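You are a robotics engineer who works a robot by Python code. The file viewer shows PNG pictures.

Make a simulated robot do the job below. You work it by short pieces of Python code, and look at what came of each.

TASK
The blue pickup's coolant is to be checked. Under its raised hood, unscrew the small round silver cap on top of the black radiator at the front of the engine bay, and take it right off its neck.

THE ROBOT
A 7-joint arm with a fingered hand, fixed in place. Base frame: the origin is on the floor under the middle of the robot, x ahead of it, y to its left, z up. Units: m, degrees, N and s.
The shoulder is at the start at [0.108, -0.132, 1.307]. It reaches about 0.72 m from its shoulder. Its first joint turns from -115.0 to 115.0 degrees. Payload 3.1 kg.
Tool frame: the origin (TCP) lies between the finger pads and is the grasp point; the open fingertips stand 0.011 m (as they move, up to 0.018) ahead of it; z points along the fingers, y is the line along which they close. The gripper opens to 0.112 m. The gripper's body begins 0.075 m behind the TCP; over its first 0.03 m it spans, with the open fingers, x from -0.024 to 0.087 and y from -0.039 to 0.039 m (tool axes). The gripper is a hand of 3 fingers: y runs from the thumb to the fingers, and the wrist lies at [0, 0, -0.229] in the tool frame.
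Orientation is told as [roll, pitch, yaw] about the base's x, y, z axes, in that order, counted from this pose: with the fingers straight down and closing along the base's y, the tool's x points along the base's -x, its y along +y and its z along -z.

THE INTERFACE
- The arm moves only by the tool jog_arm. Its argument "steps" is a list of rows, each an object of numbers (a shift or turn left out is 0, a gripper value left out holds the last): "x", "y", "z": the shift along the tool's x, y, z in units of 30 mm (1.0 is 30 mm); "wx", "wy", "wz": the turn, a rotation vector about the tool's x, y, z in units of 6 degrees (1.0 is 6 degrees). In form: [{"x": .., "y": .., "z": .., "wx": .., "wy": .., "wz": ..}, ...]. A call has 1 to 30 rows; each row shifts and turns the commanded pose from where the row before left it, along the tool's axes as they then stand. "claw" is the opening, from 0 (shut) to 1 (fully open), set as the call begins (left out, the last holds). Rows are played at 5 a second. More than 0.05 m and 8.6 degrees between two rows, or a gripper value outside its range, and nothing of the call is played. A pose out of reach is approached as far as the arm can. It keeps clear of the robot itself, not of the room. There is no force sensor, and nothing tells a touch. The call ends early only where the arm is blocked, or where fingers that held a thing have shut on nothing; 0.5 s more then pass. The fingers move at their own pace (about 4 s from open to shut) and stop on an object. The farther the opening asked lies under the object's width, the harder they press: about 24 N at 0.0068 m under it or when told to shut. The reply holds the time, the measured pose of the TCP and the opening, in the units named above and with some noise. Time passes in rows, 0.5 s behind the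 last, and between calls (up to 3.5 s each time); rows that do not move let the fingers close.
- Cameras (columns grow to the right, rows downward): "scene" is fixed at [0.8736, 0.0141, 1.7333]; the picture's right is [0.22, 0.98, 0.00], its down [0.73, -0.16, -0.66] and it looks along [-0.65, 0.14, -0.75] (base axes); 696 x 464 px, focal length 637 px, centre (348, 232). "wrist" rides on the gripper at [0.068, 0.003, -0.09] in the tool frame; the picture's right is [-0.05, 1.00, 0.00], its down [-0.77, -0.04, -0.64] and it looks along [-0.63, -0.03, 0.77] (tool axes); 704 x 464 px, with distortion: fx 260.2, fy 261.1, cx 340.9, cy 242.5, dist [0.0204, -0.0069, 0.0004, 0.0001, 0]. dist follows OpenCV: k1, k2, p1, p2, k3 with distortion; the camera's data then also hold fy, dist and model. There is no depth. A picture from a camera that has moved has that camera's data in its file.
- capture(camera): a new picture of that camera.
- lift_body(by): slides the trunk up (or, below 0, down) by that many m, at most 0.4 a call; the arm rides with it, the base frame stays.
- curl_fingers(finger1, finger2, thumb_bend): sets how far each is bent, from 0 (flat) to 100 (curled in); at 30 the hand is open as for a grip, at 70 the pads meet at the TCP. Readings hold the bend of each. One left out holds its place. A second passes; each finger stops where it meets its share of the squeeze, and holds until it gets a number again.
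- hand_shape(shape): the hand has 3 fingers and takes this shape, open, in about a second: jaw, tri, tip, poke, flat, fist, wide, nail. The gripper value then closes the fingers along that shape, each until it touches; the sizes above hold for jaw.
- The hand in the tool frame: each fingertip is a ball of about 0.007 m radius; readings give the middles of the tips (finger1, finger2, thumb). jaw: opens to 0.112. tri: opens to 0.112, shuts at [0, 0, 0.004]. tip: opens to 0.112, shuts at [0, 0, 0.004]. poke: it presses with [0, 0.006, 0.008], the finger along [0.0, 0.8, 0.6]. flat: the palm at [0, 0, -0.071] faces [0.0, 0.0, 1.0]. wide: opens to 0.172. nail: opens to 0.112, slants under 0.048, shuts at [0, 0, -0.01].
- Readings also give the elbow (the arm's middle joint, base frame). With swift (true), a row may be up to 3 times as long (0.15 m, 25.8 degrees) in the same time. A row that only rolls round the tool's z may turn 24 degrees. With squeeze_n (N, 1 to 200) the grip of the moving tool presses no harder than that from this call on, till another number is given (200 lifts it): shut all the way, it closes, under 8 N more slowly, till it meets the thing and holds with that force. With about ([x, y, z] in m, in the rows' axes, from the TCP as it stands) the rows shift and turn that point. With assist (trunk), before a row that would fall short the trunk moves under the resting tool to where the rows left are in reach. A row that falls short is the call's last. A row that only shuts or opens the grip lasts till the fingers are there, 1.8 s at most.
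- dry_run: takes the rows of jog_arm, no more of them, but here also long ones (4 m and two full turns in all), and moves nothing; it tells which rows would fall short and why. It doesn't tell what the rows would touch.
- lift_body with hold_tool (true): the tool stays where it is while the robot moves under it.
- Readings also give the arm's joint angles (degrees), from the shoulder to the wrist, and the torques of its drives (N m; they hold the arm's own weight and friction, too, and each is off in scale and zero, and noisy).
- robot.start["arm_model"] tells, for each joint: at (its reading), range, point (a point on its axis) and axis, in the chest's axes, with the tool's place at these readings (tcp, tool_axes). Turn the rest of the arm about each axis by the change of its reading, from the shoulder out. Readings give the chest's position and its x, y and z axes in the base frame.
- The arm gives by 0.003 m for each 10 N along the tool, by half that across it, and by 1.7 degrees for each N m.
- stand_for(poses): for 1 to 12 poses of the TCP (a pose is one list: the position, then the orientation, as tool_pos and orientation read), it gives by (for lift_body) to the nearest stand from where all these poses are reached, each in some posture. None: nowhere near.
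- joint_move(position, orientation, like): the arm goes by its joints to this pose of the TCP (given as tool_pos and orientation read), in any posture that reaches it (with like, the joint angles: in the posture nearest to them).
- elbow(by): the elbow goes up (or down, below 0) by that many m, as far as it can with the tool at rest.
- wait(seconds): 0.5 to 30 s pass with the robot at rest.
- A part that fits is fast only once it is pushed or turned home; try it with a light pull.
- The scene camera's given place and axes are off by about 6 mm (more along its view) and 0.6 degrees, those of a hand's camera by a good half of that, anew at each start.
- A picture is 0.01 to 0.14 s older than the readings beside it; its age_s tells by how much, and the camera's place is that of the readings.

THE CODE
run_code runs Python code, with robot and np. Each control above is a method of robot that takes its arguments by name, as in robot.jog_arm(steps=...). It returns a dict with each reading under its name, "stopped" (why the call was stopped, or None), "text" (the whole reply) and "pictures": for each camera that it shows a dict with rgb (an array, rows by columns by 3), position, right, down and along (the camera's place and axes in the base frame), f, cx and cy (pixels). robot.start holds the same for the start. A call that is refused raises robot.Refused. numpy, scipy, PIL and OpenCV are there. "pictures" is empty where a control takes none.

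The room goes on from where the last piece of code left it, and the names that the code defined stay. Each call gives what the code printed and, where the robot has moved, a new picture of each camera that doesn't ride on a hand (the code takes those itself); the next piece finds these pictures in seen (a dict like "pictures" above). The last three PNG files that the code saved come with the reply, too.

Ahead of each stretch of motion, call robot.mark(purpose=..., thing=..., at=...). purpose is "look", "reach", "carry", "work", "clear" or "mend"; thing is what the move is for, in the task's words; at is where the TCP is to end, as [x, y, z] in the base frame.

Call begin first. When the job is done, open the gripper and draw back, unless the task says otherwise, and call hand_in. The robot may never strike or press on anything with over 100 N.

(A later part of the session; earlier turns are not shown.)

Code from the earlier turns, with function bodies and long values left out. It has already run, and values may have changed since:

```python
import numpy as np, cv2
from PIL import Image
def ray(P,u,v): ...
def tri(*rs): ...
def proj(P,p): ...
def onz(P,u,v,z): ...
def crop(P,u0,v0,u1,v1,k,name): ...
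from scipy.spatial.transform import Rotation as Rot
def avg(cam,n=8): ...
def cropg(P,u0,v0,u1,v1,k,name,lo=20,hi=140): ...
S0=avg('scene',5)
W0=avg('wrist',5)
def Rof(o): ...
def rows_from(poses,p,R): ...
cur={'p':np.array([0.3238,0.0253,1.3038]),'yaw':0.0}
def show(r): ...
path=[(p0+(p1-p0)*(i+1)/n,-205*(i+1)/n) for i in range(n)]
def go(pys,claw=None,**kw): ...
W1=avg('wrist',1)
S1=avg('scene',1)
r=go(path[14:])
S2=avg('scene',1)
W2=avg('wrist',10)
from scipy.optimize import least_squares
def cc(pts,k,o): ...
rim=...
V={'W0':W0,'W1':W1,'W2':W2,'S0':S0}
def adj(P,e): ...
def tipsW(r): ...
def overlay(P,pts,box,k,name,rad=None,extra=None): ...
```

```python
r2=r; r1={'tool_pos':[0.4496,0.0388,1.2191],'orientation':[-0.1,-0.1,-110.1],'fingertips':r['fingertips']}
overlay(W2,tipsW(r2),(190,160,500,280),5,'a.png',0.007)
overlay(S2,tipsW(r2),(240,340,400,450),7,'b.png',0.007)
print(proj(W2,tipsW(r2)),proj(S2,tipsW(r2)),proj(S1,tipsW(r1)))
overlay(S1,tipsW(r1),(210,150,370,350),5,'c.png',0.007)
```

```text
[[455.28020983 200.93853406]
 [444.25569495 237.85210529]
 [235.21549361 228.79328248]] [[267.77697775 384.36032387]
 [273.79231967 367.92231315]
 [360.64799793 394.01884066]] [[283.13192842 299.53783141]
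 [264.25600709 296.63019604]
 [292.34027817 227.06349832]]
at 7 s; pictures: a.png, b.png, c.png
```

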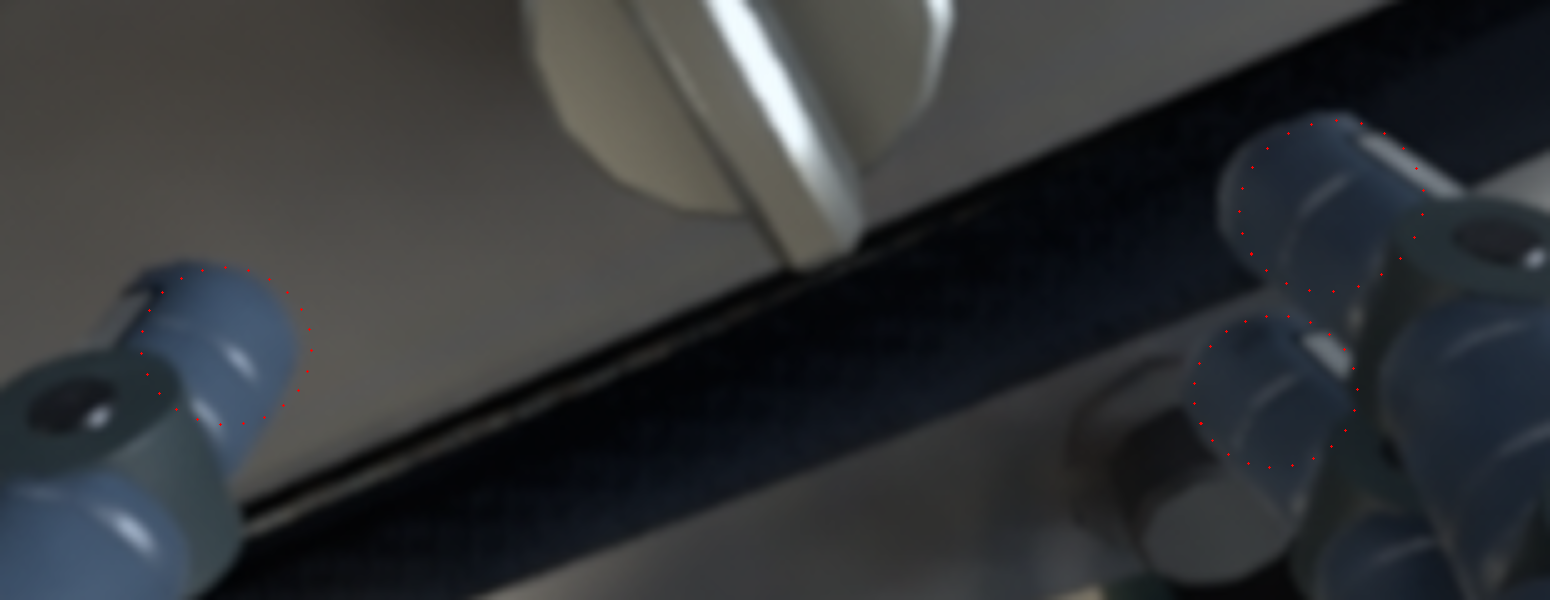

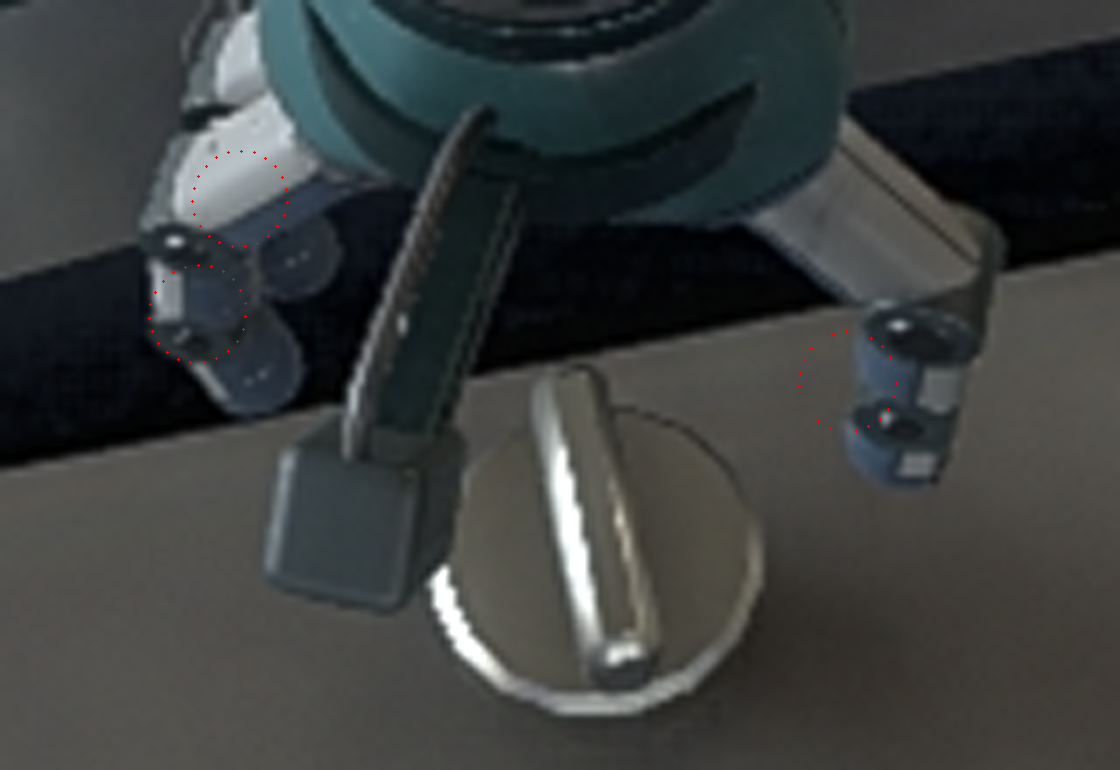

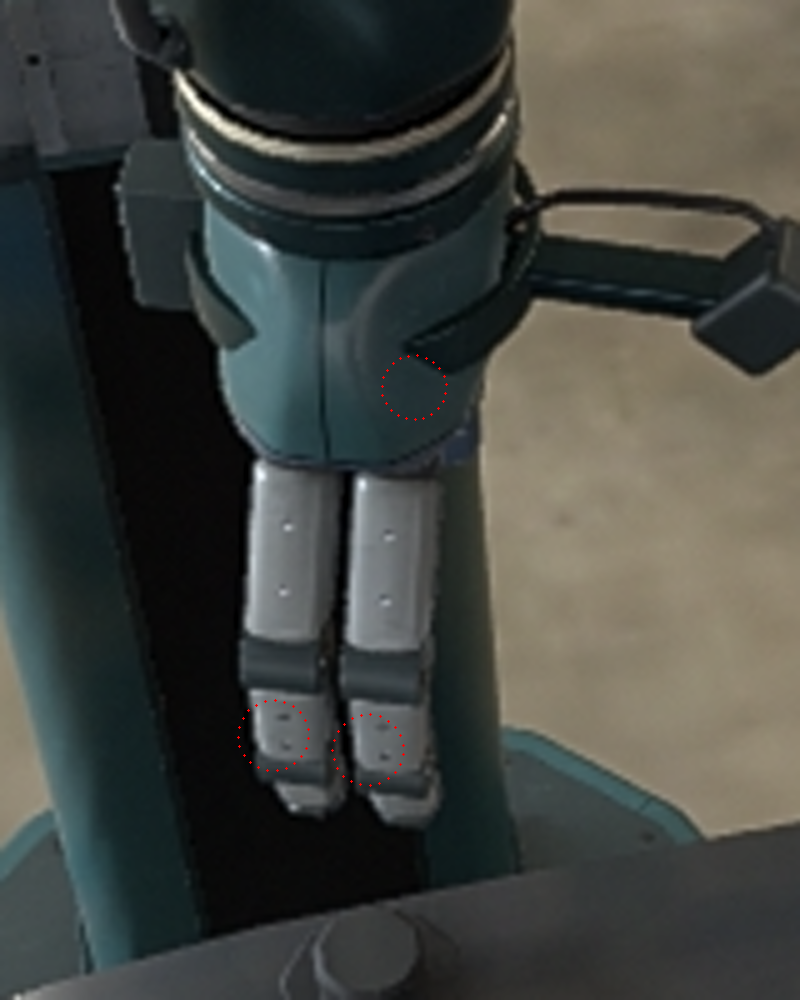

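```python
tips_obs=[('W2',tipsW(r2),np.array([(452.3,200.3),(442.6,237.8),(232.3,228.5)])),
('S0',tipsW(r2),cc([(252,366),(295,255),(895,440)],7,(240,340))),
('S0',tipsW(robot.start)[1:],cc([(1014,497),(188,570)],7,(170,60)))]
feat=[{'W0':(340,207),'W1':(348,151),'W2':(433.5,264.5),'S0':(283.5,341)},
{'W1':tuple(cc([(392,545)],8,(410,0))[0]),'W2':tuple(cc([(620,930)],8,(275,95))[0]),'S0':tuple(cc([(365,92)],10,(285,384))[0])},
{'W1':tuple(cc([(958,283)],8,(410,0))[0]),'W2':tuple(cc([(340,405)],8,(275,95))[0]),'S0':tuple(cc([(436,468)],10,(285,384))[0])}]
def cams(x): return {k:adj(P,x[4:10] if k[0]=='W' else x[10:16]) for k,P in V.items()}
def res(x):
    C=cams(x); out=[]
    for k,pts in rim.items():
        for u,v in pts:
            p=onz(C[k],u,v,x[2]); out.append((np.linalg.norm(p[:2]-x[:2])-x[3])/(0.0015 if k=='W0' else 0.0008))
    for k,p,uv in tips_obs: out+=list(((proj(C[k],p)-uv)/1.2).ravel())
    for i,f in enumerate(feat):
        for k,uv in f.items(): out+=list((proj(C[k],x[16+3*i:19+3*i])[0]-uv)/1.2)
    out+=list(x[4:7]/0.002)+list(x[7:10]/0.005)+list(x[10:13]/0.006)+list(x[13:16]/0.01)
    return np.array(out)
x0=np.r_[0.562,0.051,1.08,0.025,np.zeros(12),0.45,0.02,1.08,0.54,0.05,1.1,0.58,0.05,1.1]
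sol=least_squares(res,x0,x_scale=0.001); X=sol.x
sd=np.sqrt(np.diag(np.linalg.inv(sol.jac.T@sol.jac)))
np.set_printoptions(suppress=True,precision=4)
print(X[:4],sd[:4],X[4:16],X[16:].reshape(-1,3),sol.cost)
C=cams(X)
# radiator top edges
for z in (1.045,1.05,1.055,1.06):
    print(z,'front edge',onz(C['W2'],400,190,z),onz(C['W2'],270,250,z),onz(C['S0'],400,378,z),onz(C['W0'],400,226,z),' back edge',onz(C['W1'],533,120,z),onz(C['W0'],410,271,z),onz(C['W2'],300,65,z))
print('corner -y front',tri(ray(C['W0'],276,233),ray(C['W1'],440,212),ray(C['W2'],582,105),ray(C['S0'],194,419)))
Image.fromarray(cv2.resize(W0['rgb'][205:295,255:465],None,fx=7,fy=7,interpolation=cv2.INTER_CUBIC)).save('a.png')
def ortho(P,z,x0=0.48,x1=0.66,y0=-0.14,y1=0.36,s=0.0004):
    xs,ys=np.meshgrid(np.arange(x0,x1,s),np.arange(y0,y1,s),indexing='ij')
    uv=proj(P,np.c_[xs.ravel(),ys.ravel(),np.full(xs.size,z)]).reshape(*xs.shape,2).astype(np.float32)
    return cv2.remap(P['rgb'],uv[...,0],uv[...,1],cv2.INTER_CUBIC)
Image.fromarray(np.vstack([ortho(C[k],1.055,s=0.0005) for k in ('W0','W1','W2','S0')])).save('b.png')
```

```text
[0.5603 0.0505 1.0864 0.0248] [0.0003 0.0004 0.0009 0.0001] [ 0.0013 -0.0001  0.0008 -0.0036 -0.001   0.0012 -0.0029 -0.0054 -0.0039
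  0.0051 -0.0079 -0.0035] [[0.4504 0.0203 1.0837]
 [0.5394 0.0507 1.1049]
 [0.5817 0.0502 1.103 ]] 6.799759538795399
1.045 front edge [0.5036 0.0228 1.045 ] [0.5002 0.1564 1.045 ] [0.5084 0.1513 1.045 ] [0.5162 0.1164 1.045 ]  back edge [ 0.6167 -0.0337  1.045 ] [0.6238 0.1457 1.045 ] [0.6115 0.0487 1.045 ]
1.05 front edge [0.5066 0.0227 1.05  ] [0.5033 0.1528 1.05  ] [0.511  0.1503 1.05  ] [0.5124 0.1152 1.05  ]  back edge [ 0.614  -0.0311  1.05  ] [0.6186 0.144  1.05  ] [0.6116 0.0479 1.05  ]
1.055 front edge [0.5096 0.0226 1.055 ] [0.5064 0.1491 1.055 ] [0.5136 0.1493 1.055 ] [0.5087 0.114  1.055 ]  back edge [ 0.6114 -0.0286  1.055 ] [0.6133 0.1424 1.055 ] [0.6118 0.0471 1.055 ]
1.06 front edge [0.5126 0.0225 1.06  ] [0.5095 0.1455 1.06  ] [0.5162 0.1483 1.06  ] [0.505  0.1128 1.06  ]  back edge [ 0.6088 -0.0261  1.06  ] [0.608  0.1408 1.06  ] [0.6119 0.0463 1.06  ]
corner -y front (array([ 0.5156, -0.0927,  1.057 ]), [0.0055, 0.0028, 0.0023, 0.0016])
at 7 s; pictures: a.png, b.png
```

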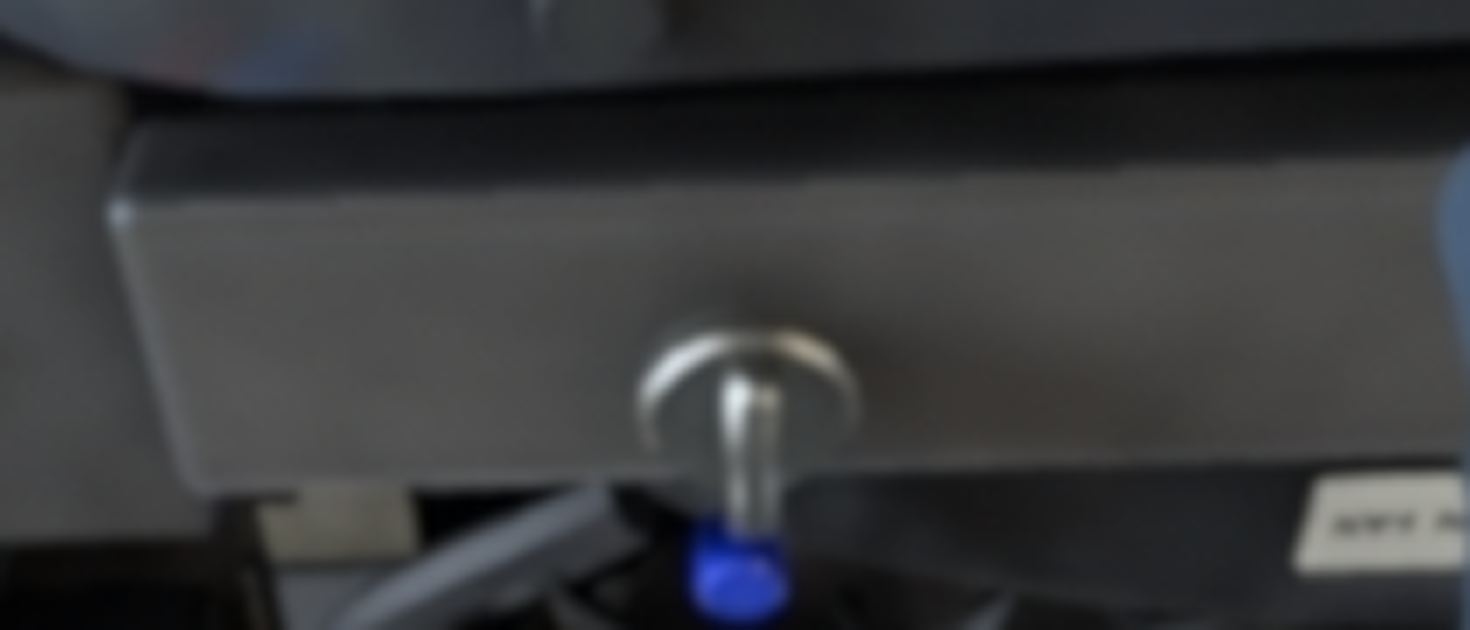

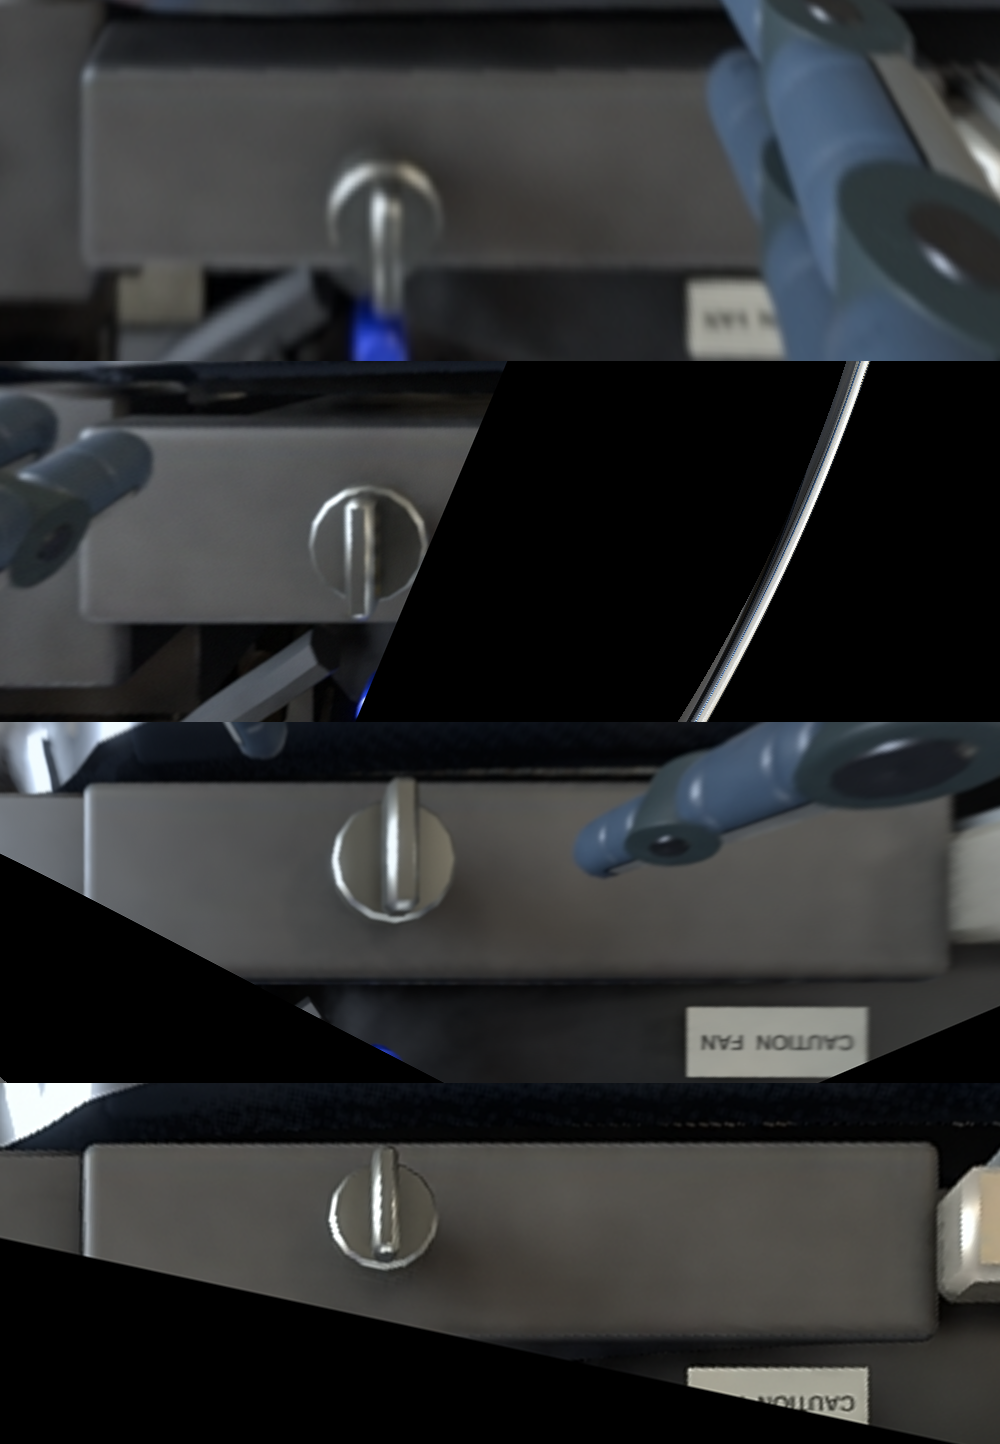

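```python
def unwrap(P,th0,r=0.0262):
    zs,ts=np.meshgrid(np.arange(1.095,1.050,-0.0002),np.radians(np.arange(th0-80,th0+80,0.2)),indexing='ij')
    pts=np.c_[X[0]+r*np.cos(ts).ravel(),X[1]+r*np.sin(ts).ravel(),zs.ravel()]
    uv=proj(P,pts).reshape(*zs.shape,2).astype(np.float32)
    a=cv2.remap(P['f32'].astype(np.float32),uv[...,0],uv[...,1],cv2.INTER_CUBIC)
    lo,hi=np.percentile(a[80:],[1,99]); a=(np.clip((a-lo+3)/(hi-lo+6),0,1)*255).astype(np.uint8)
    for z in (1.09,1.08,1.07,1.06):
        y=int((1.095-z)/0.0002); cv2.line(a,(0,y),(30,y),(255,0,0)); cv2.putText(a,str(z),(32,y+4),0,0.4,(255,0,0))
    return a
Image.fromarray(np.vstack([unwrap(C['S0'],-5),unwrap(C['W2'],-25),unwrap(C['W0'],183),unwrap(C['W1'],150)])).save('a.png')
cap=X[:2].copy()
pys=[(cur['p']+(np.r_[cap,1.084]-cur['p'])*t,-205-28*min(1,t*1.3)) for t in (0.25,0.5,0.72,0.88,1)]
rows=rows_from([(p,Rof([0,0,y])) for p,y in pys],cur['p'],Rof([0,0,cur['yaw']]))
print(robot.dry_run(steps=rows+[{'wz':-27},{'wz':-27.5}])['text'])
```

```text
every row is in reach
fingertips at the last pose, as now bent (base frame): [[0.514, 0.037, 1.08], [0.512, 0.057, 1.08], [0.608, 0.054, 1.081]]
at 7 s; pictures: scene, a.png
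```

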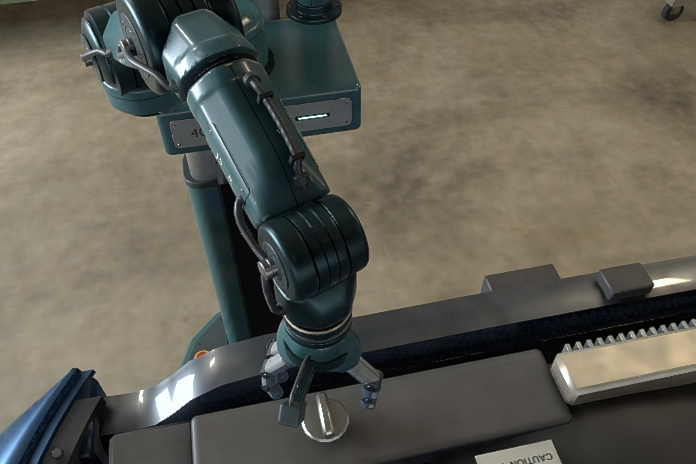

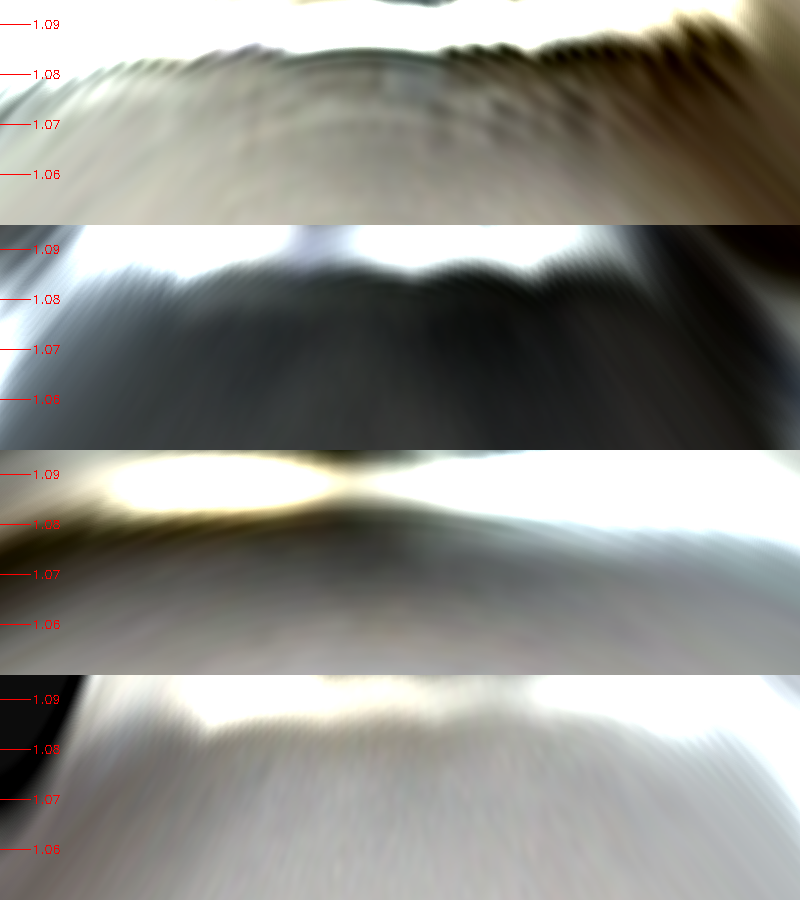

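```python
robot.mark(purpose='reach',thing='small round silver radiator cap',at=[0.5603,0.0505,1.085])
g=np.array([0.5604,0.0502,1.0842])
pys=[(cur['p']+(g-cur['p'])*t,y) for t,y in zip((0.25,0.5,0.72,0.88,1),(-213,-221,-228,-233,-233))]
r=go(pys,claw=0.64); show(r); r3=r
W3=avg('wrist',6); V['W3']=W3; C=cams(X)
circ=lambda c,rad,z:[np.array([c[0]+rad*np.cos(t),c[1]+rad*np.sin(t),z]) for t in np.linspace(0,6.28,48)]
overlay(C['W3'],circ(cap,X[3],X[2]),(200,120,500,320),4,'a.png')
cropg(W3,240,130,440,310,6,'b.png',40,170)
```

```text
stopped None
clock 8.4
tool_pos [0.5602, 0.0494, 1.0844]
orientation [0.3, -0.1, 127.0]
gripper_width 0.0698
bend [45.0, 45.0, 45.0]
fingertips [[0.0101, 0.0414, 0.0053], [-0.0102, 0.0417, 0.0055], [0.001, -0.0431, 0.004]]
joint angles [44.7, -65.0, 59.5, 65.7, 0.0, 54.9, 163.3]
joint torques [-0.51, -0.29, -10.24, -3.03, -0.1, -0.15, 0.06]
elbow [0.3666, -0.0224, 1.4158]
chest position [0.0022, 0.0006, 1.327]
at 8 s; pictures: scene, a.png, b.png
```

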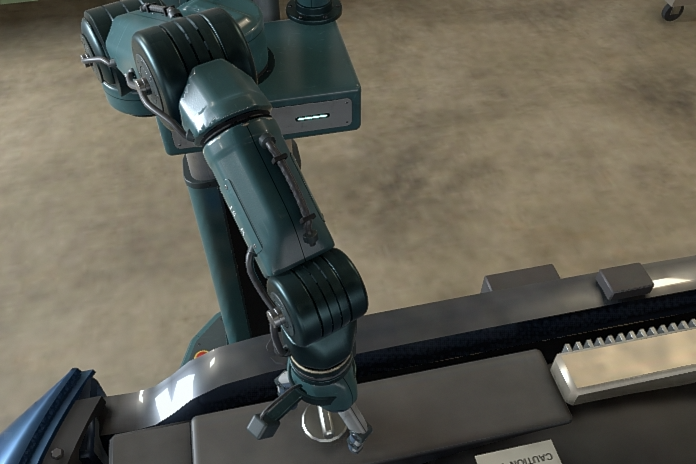

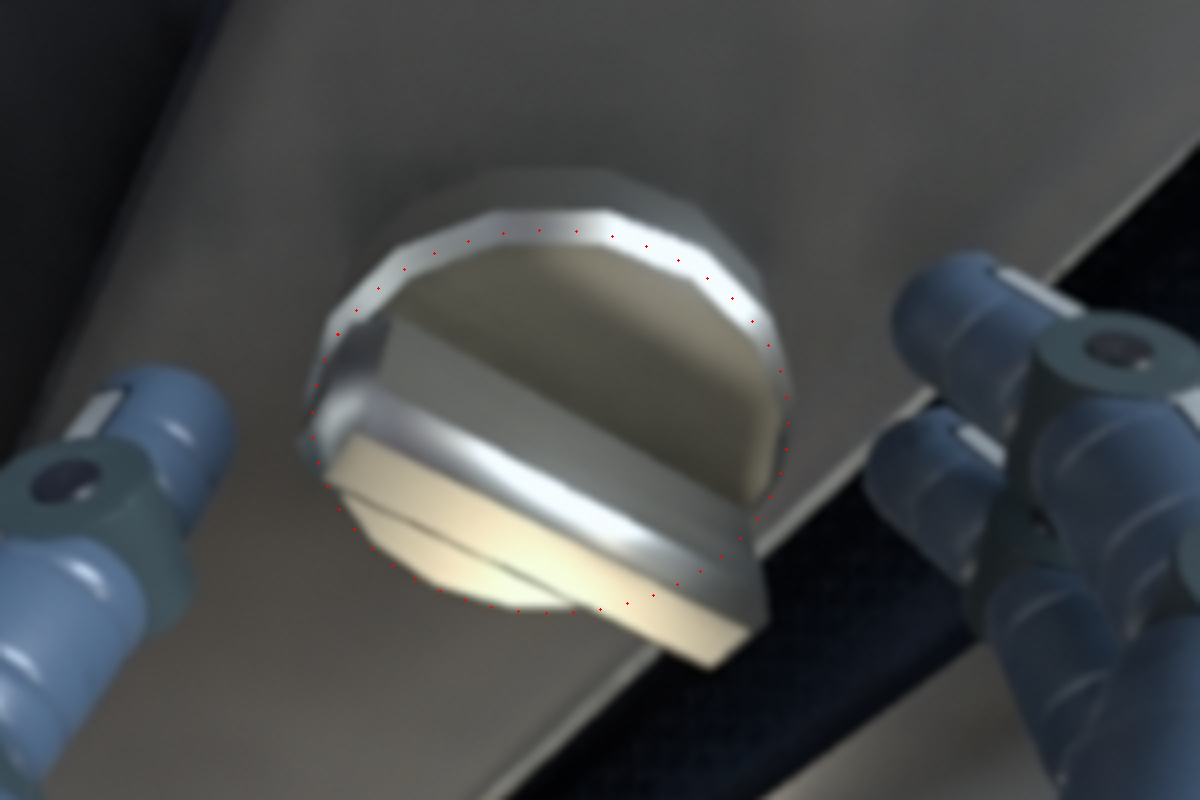

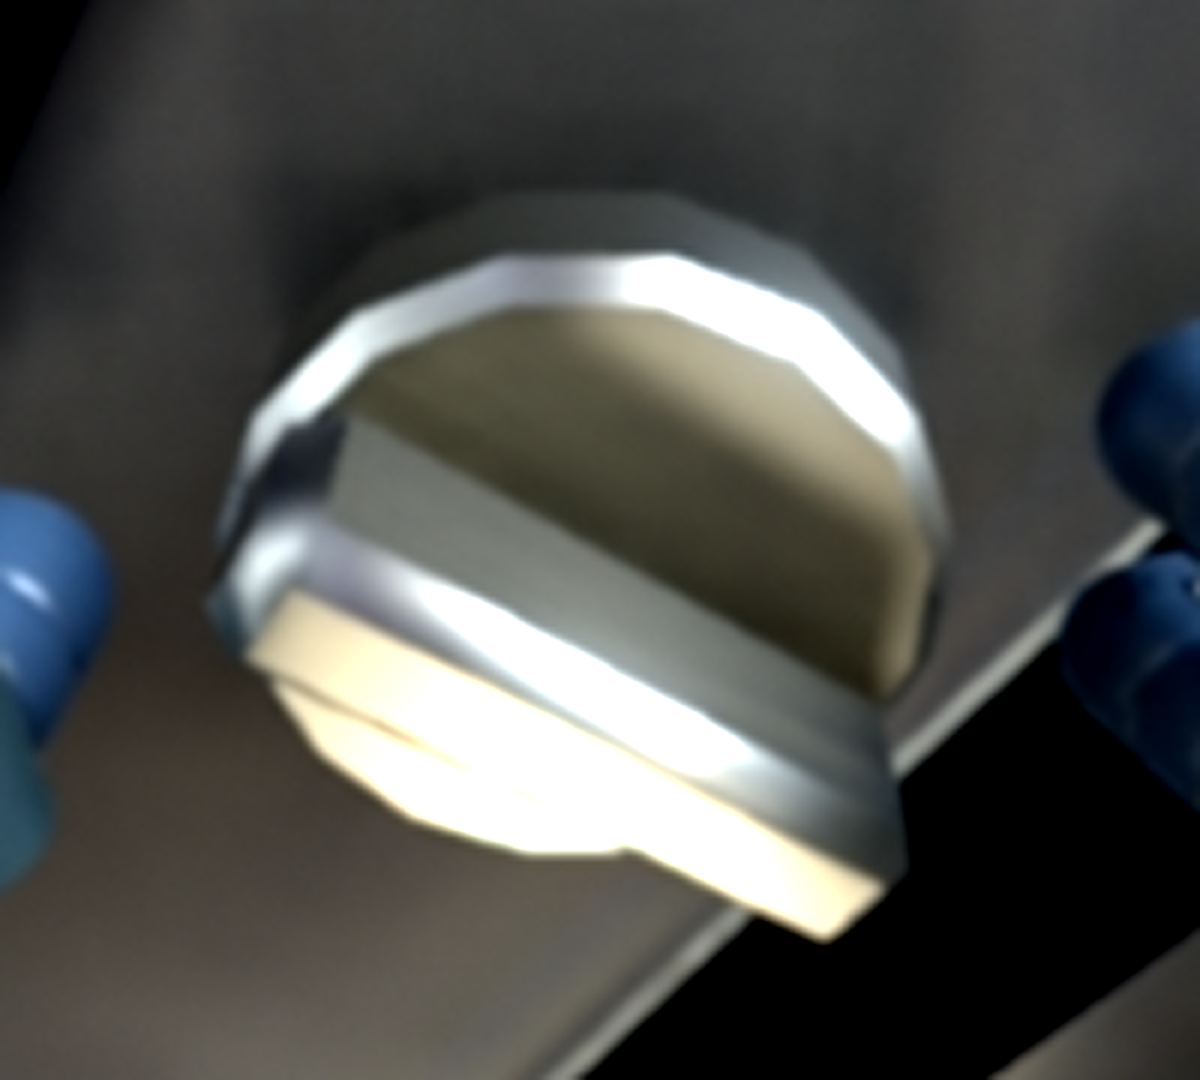

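```python
robot.mark(purpose='work',thing='small round silver radiator cap',at=[0.5604,0.0505,1.087])
r=go([(cur['p']+[0,0.0005,0.0002],cur['yaw'])]*5,claw=0); show(r); r4=r
W4=avg('wrist',1)
crop(W4,200,120,500,320,4,'a.png')
if 0.044<r['gripper_width']<0.056 and not r['stopped']:
    b=cur['p'].copy(); y0=cur['yaw']
    r=go([(b+[0,0,0.003*a/360],y0+a) for a in [4,10]+list(range(18,91,8))]); show(r); r5=r
    W5=avg('wrist',1); crop(W5,200,120,500,320,4,'b.png')
```

```text
stopped None
clock 10.9
tool_pos [0.5602, 0.0498, 1.0846]
orientation [0.4, -0.1, 127.0]
gripper_width 0.043
bend [55.0, 55.0, 54.0]
fingertips [[0.0099, 0.0276, 0.0043], [-0.0096, 0.0266, 0.0044], [-0.0005, -0.03, 0.003]]
joint angles [44.4, -64.9, 59.5, 65.6, 0.0, 55.1, 163.4]
joint torques [-0.45, 0.04, -11.03, -3.72, -0.04, -0.3, -0.01]
elbow [0.3678, -0.0195, 1.4185]
chest position [0.0021, 0.0004, 1.327]
at 11 s; pictures: scene, a.png
```

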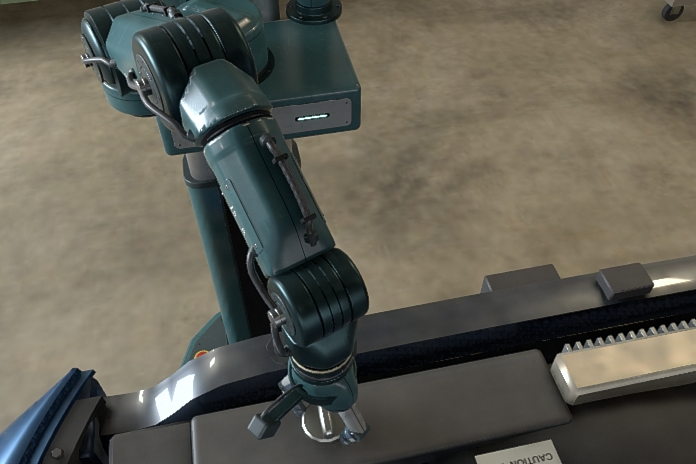

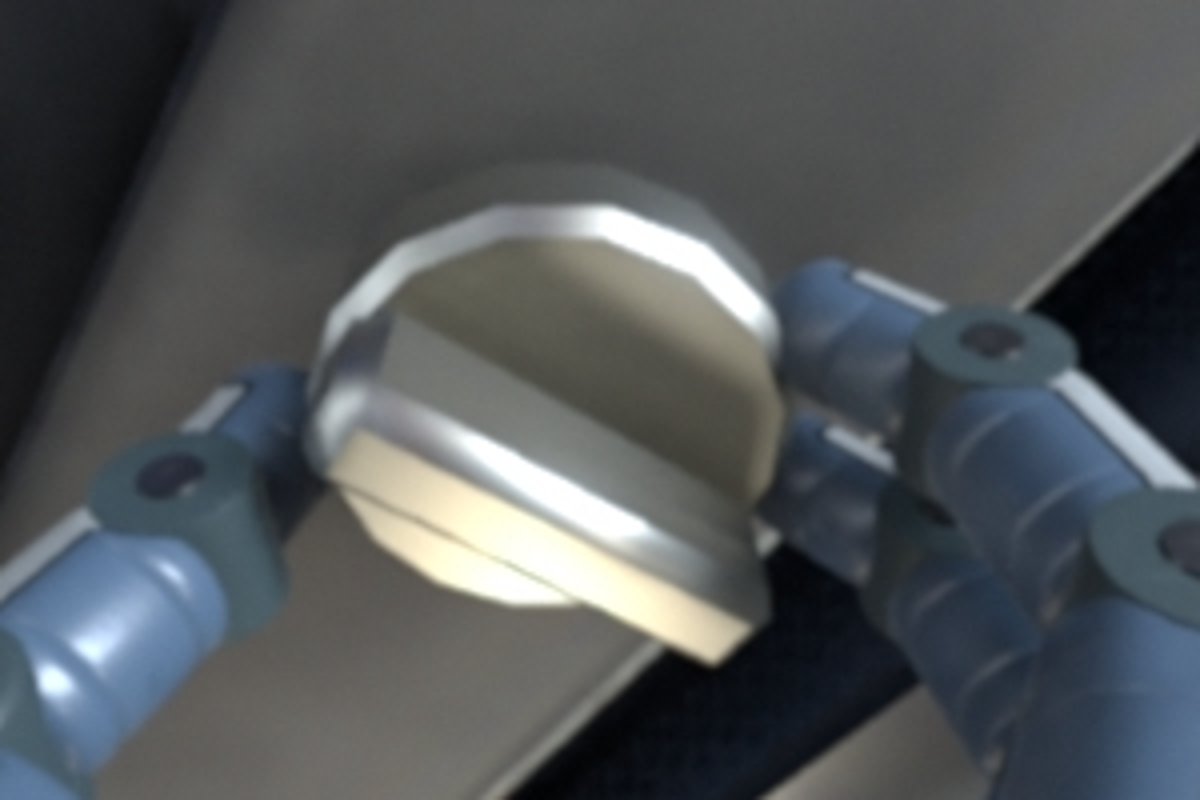

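```python
b=cur['p'].copy(); y0=cur['yaw']
r=go([(b+[0,0,0.003*a/360],y0+a) for a in [4,10]+list(range(18,91,8))]); show(r); r5=r
W5=avg('wrist',1); crop(W5,200,120,500,320,4,'b.png')
```

```text
stopped None
clock 13.7
tool_pos [0.5598, 0.0482, 1.0856]
orientation [0.3, -0.1, -142.7]
gripper_width 0.0431
bend [55.0, 55.0, 54.0]
fingertips [[0.0099, 0.0276, 0.0043], [-0.0098, 0.0275, 0.0051], [-0.0005, -0.03, 0.003]]
joint angles [45.5, -66.2, 59.8, 64.6, -0.4, 55.6, 73.5]
joint torques [-1.44, 0.04, -11.39, -4.47, 0.21, -0.53, -0.04]
elbow [0.3617, -0.0208, 1.4177]
chest position [0.0023, -0.0002, 1.3255]
at 14 s; pictures: scene, b.png
```

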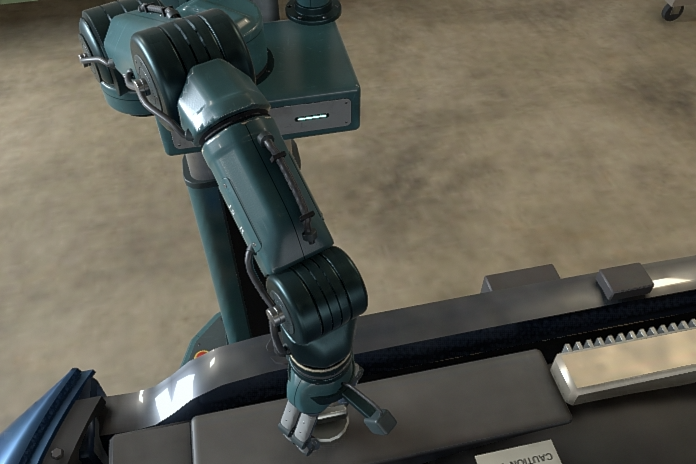

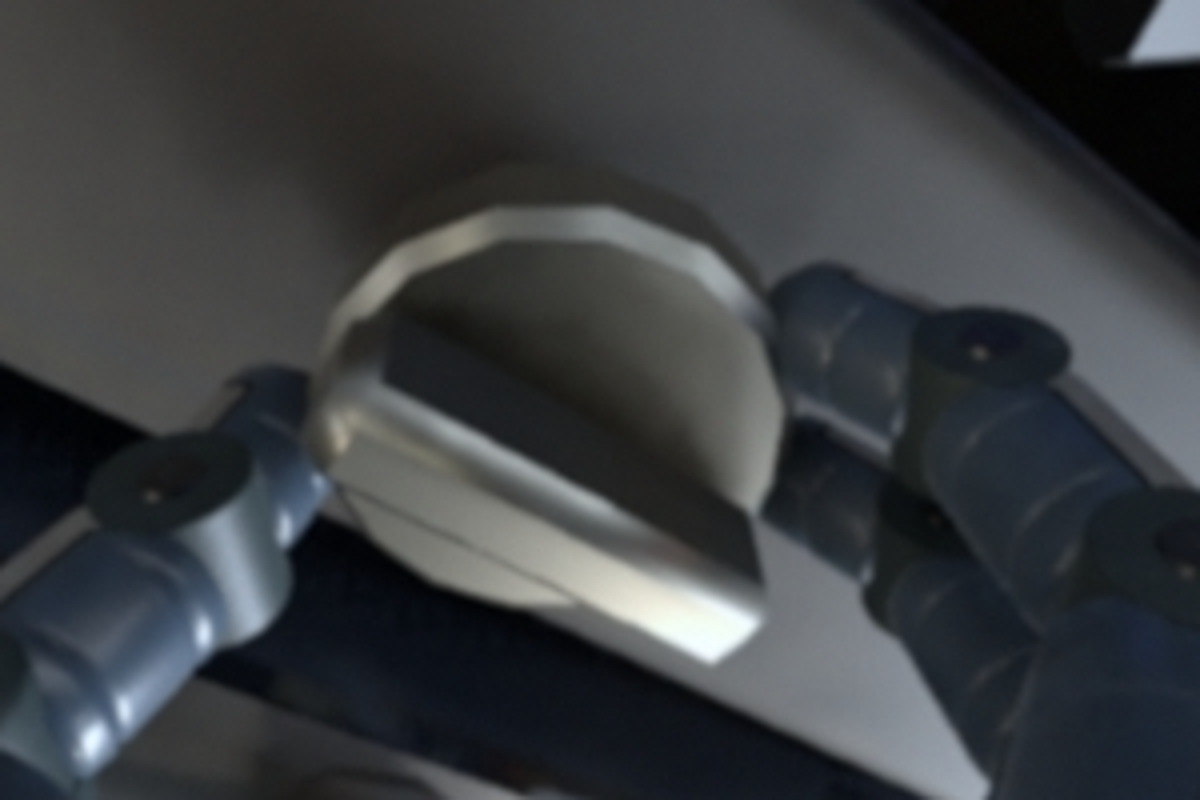

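```python
r=go([(b+[0,-0.0006*min(1,(a-90)/60),0.003*a/360],y0+a) for a in range(98,331,8)]); show(r); r6=r
W6=avg('wrist',3); crop(W6,200,120,500,320,4,'b.png'); S6=avg('scene',3); crop(S6,265,364,385,464,8,'c.png'); print(cur)
```

```text
stopped None
clock 20.1
tool_pos [0.5599, 0.0515, 1.0893]
orientation [0.3, 0.2, 97.3]
gripper_width 0.0431
bend [55.0, 55.0, 53.0]
fingertips [[0.0101, 0.028, 0.0056], [-0.0098, 0.0275, 0.0051], [-0.0005, -0.03, 0.003]]
joint angles [50.2, -71.3, 62.8, 57.2, -0.1, 60.2, -166.1]
joint torques [-0.32, 0.36, -10.96, -3.14, -0.11, -0.01, 0.01]
elbow [0.356, -0.0271, 1.4064]
chest position [0.0029, 0.0002, 1.3259]
{'p': array([0.5604, 0.0501, 1.0872]), 'yaw': 97}
at 20 s; pictures: scene, b.png, c.png
```

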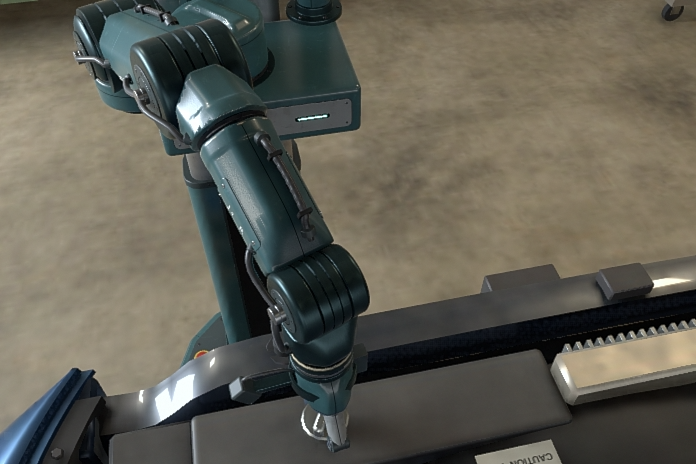

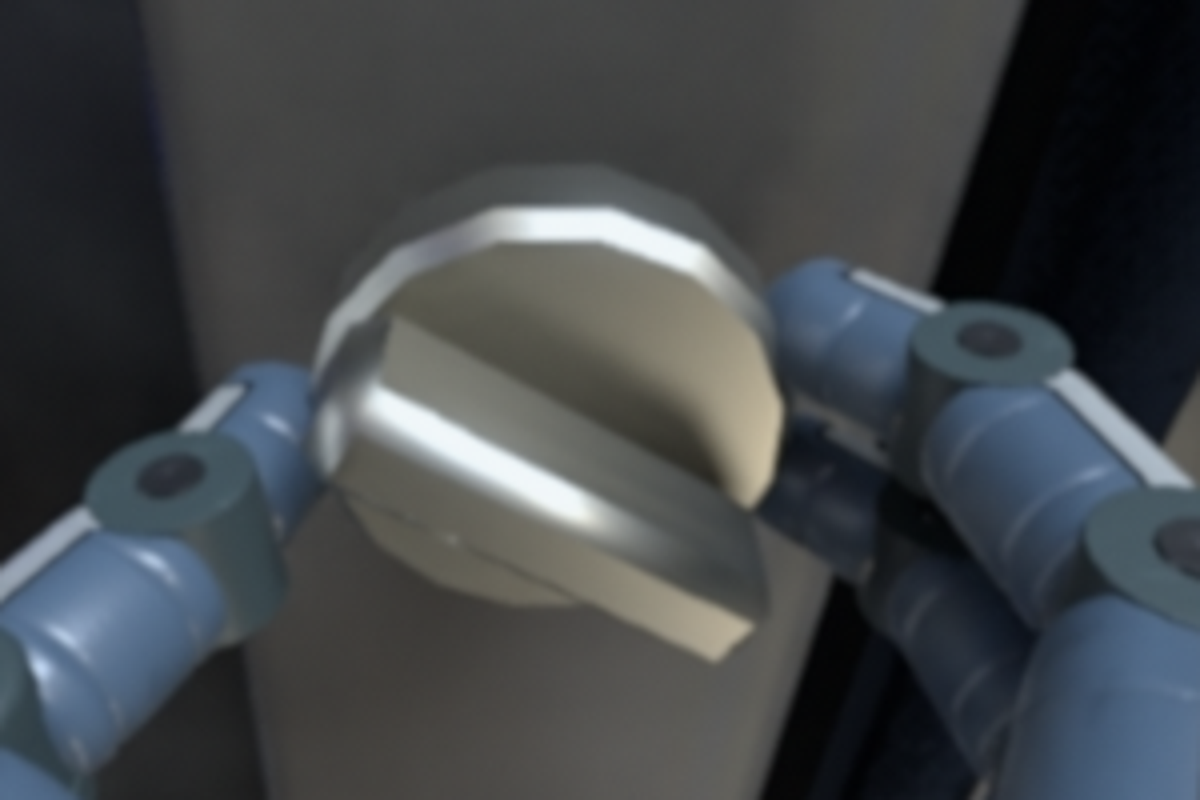

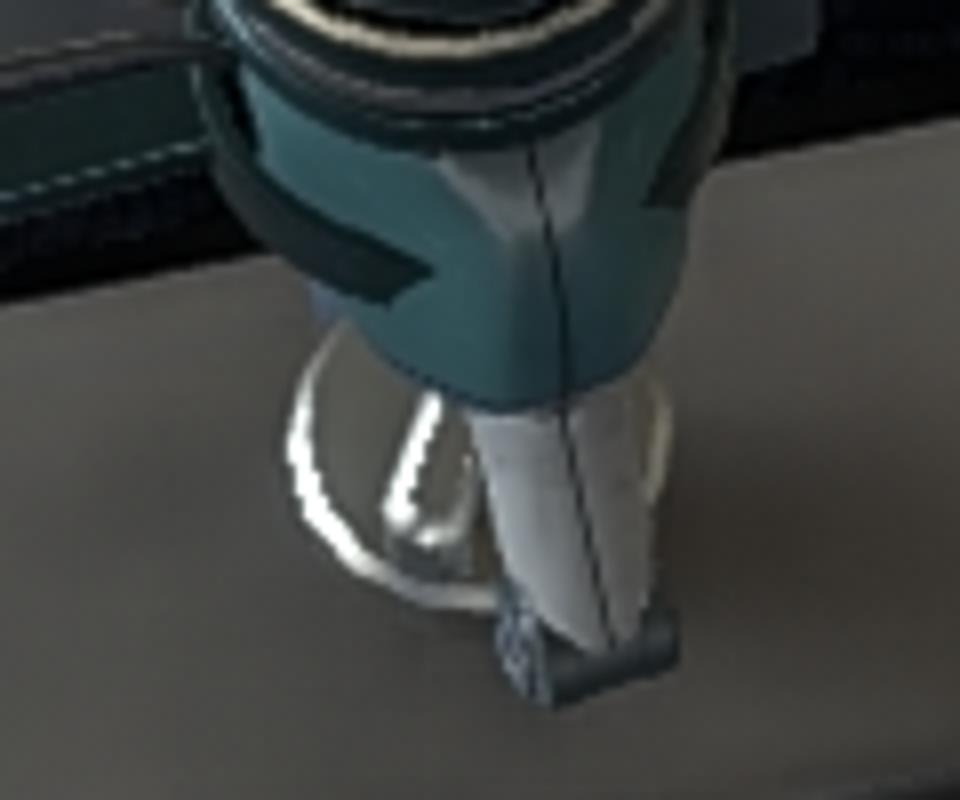

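```python
robot.mark(purpose='work',thing='small round silver radiator cap',at=[0.560,0.051,1.093])
b=cur['p'].copy()
r=go([(b+[0,0,d],cur['yaw']) for d in (0.002,0.004)]); show(r); r7=r
W7=avg('wrist',3); crop(W7,200,120,500,320,4,'b.png'); S7=avg('scene',3); crop(S7,265,364,385,464,8,'c.png'); print(cur)
```

```text
stopped None
clock 20.7
tool_pos [0.5604, 0.0498, 1.0931]
orientation [0.2, 0.2, 97.2]
gripper_width 0.0431
bend [55.0, 55.0, 53.0]
fingertips [[0.0101, 0.028, 0.0056], [-0.0098, 0.0275, 0.0051], [-0.0005, -0.03, 0.003]]
joint angles [50.2, -71.3, 62.2, 57.2, -0.2, 60.6, -166.0]
joint torques [-0.56, 0.41, -10.52, -3.37, -0.07, 0.01, 0.04]
elbow [0.3587, -0.0274, 1.4054]
chest position [0.0029, 0.0001, 1.326]
{'p': array([0.5604, 0.0501, 1.0912]), 'yaw': 97}
at 21 s; pictures: scene, b.png, c.png
```

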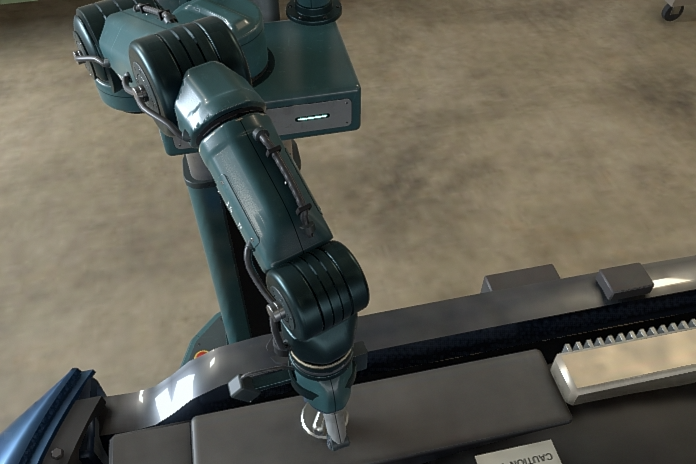

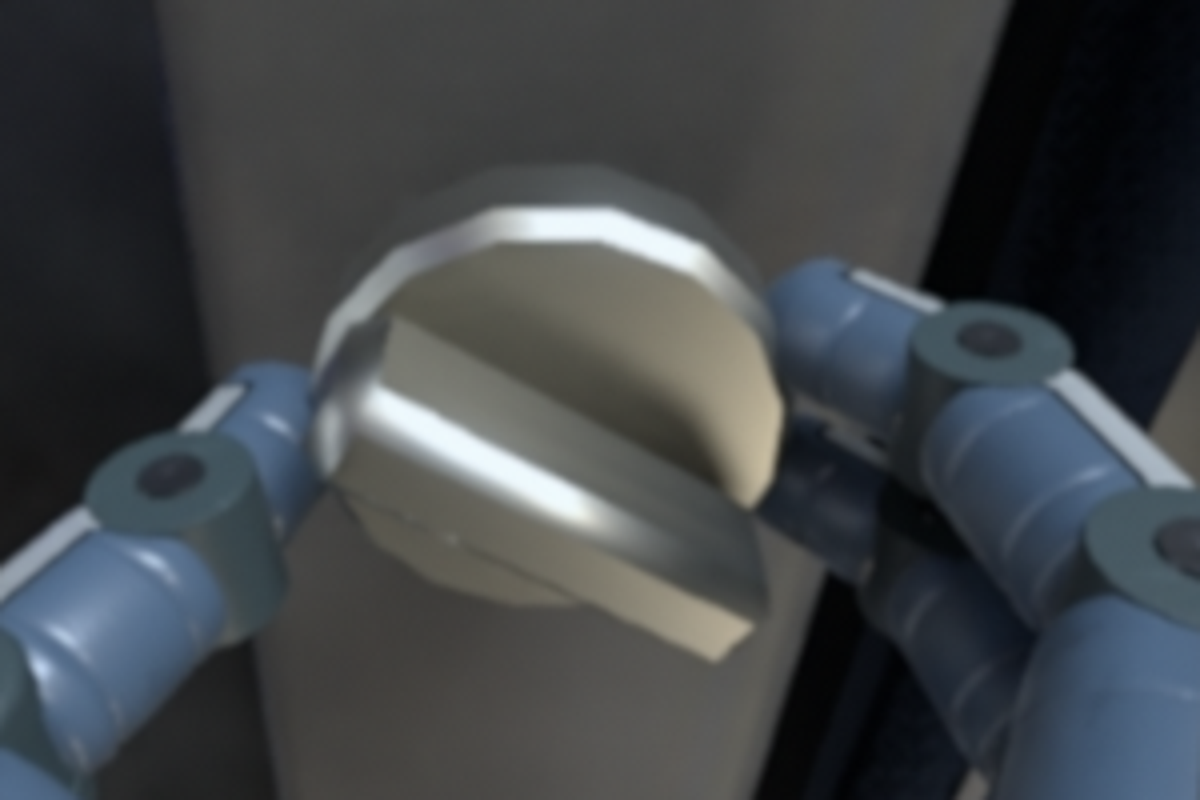

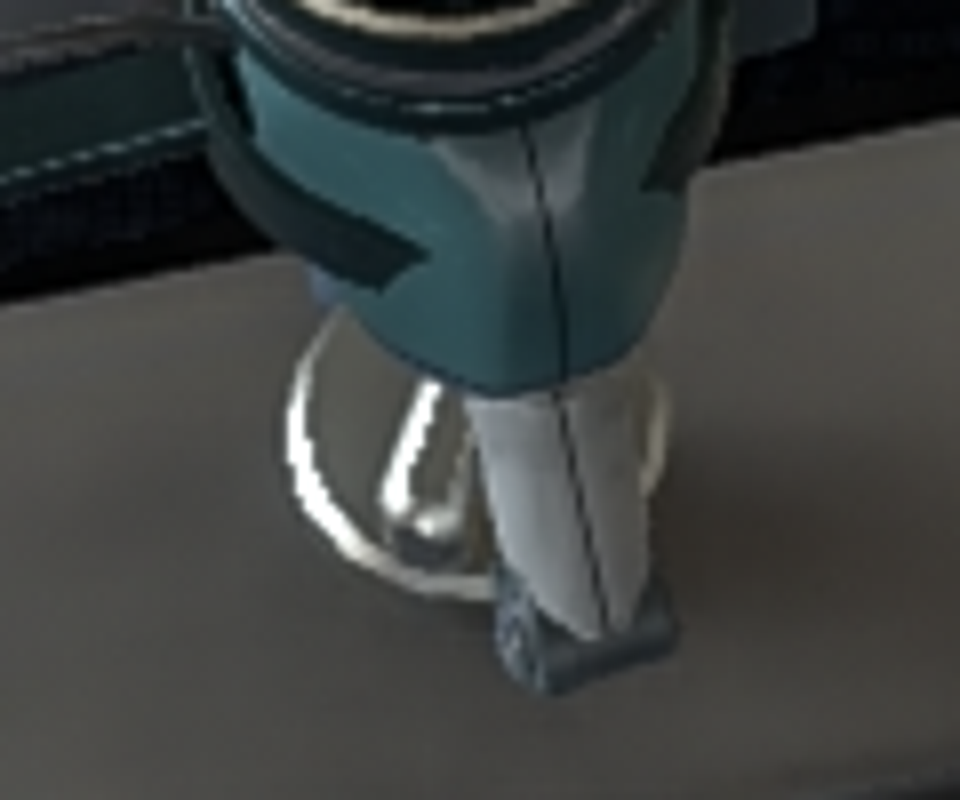

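```python
robot.mark(purpose='carry',thing='small round silver radiator cap',at=[0.560,0.170,1.068])
cur['p']=np.array([0.5604,0.0501,1.0928])
yz=[(0.0501,1.101),(0.0501,1.113),(0.053,1.125),(0.068,1.133),(0.093,1.135),(0.12,1.132),(0.145,1.124),(0.162,1.112),(0.169,1.100),(0.170,1.091)]
pys=[(np.array([0.5604,y,z]),97) for y,z in yz]
d=robot.dry_run(steps=rows_from([(p,Rof([0,0,y])) for p,y in pys],cur['p'],Rof([0,0,97]))+[{'z':0.8}])['text']; print(d)
if d.startswith('every row'):
    r=go(pys); show(r); r8=r
    W8=avg('wrist',3); S8=avg('scene',3); crop(S8,265,334,485,464,6,'c.png')
    Image.fromarray(W8['rgb']).resize((1408,928),Image.LANCZOS).save('w.png')
```

```text
every row is in reach
fingertips at the last pose, as now bent (base frame): [[0.533, 0.157, 1.062], [0.532, 0.177, 1.062], [0.589, 0.174, 1.064]]
stopped None
clock 23.1
tool_pos [0.5601, 0.1706, 1.0912]
orientation [-0.2, 0.0, 97.0]
gripper_width 0.0431
bend [55.0, 55.0, 53.0]
fingertips [[0.0101, 0.028, 0.0056], [-0.0098, 0.0275, 0.0051], [-0.0005, -0.03, 0.003]]
joint angles [31.7, -64.4, 66.7, 48.6, -0.2, 64.4, -154.2]
joint torques [-0.41, 0.04, -10.77, -3.3, -0.08, -0.13, 0.06]
elbow [0.3717, 0.0504, 1.388]
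chest position [0.0027, 0.002, 1.3251]
at 23 s; pictures: scene, c.png, w.png
```

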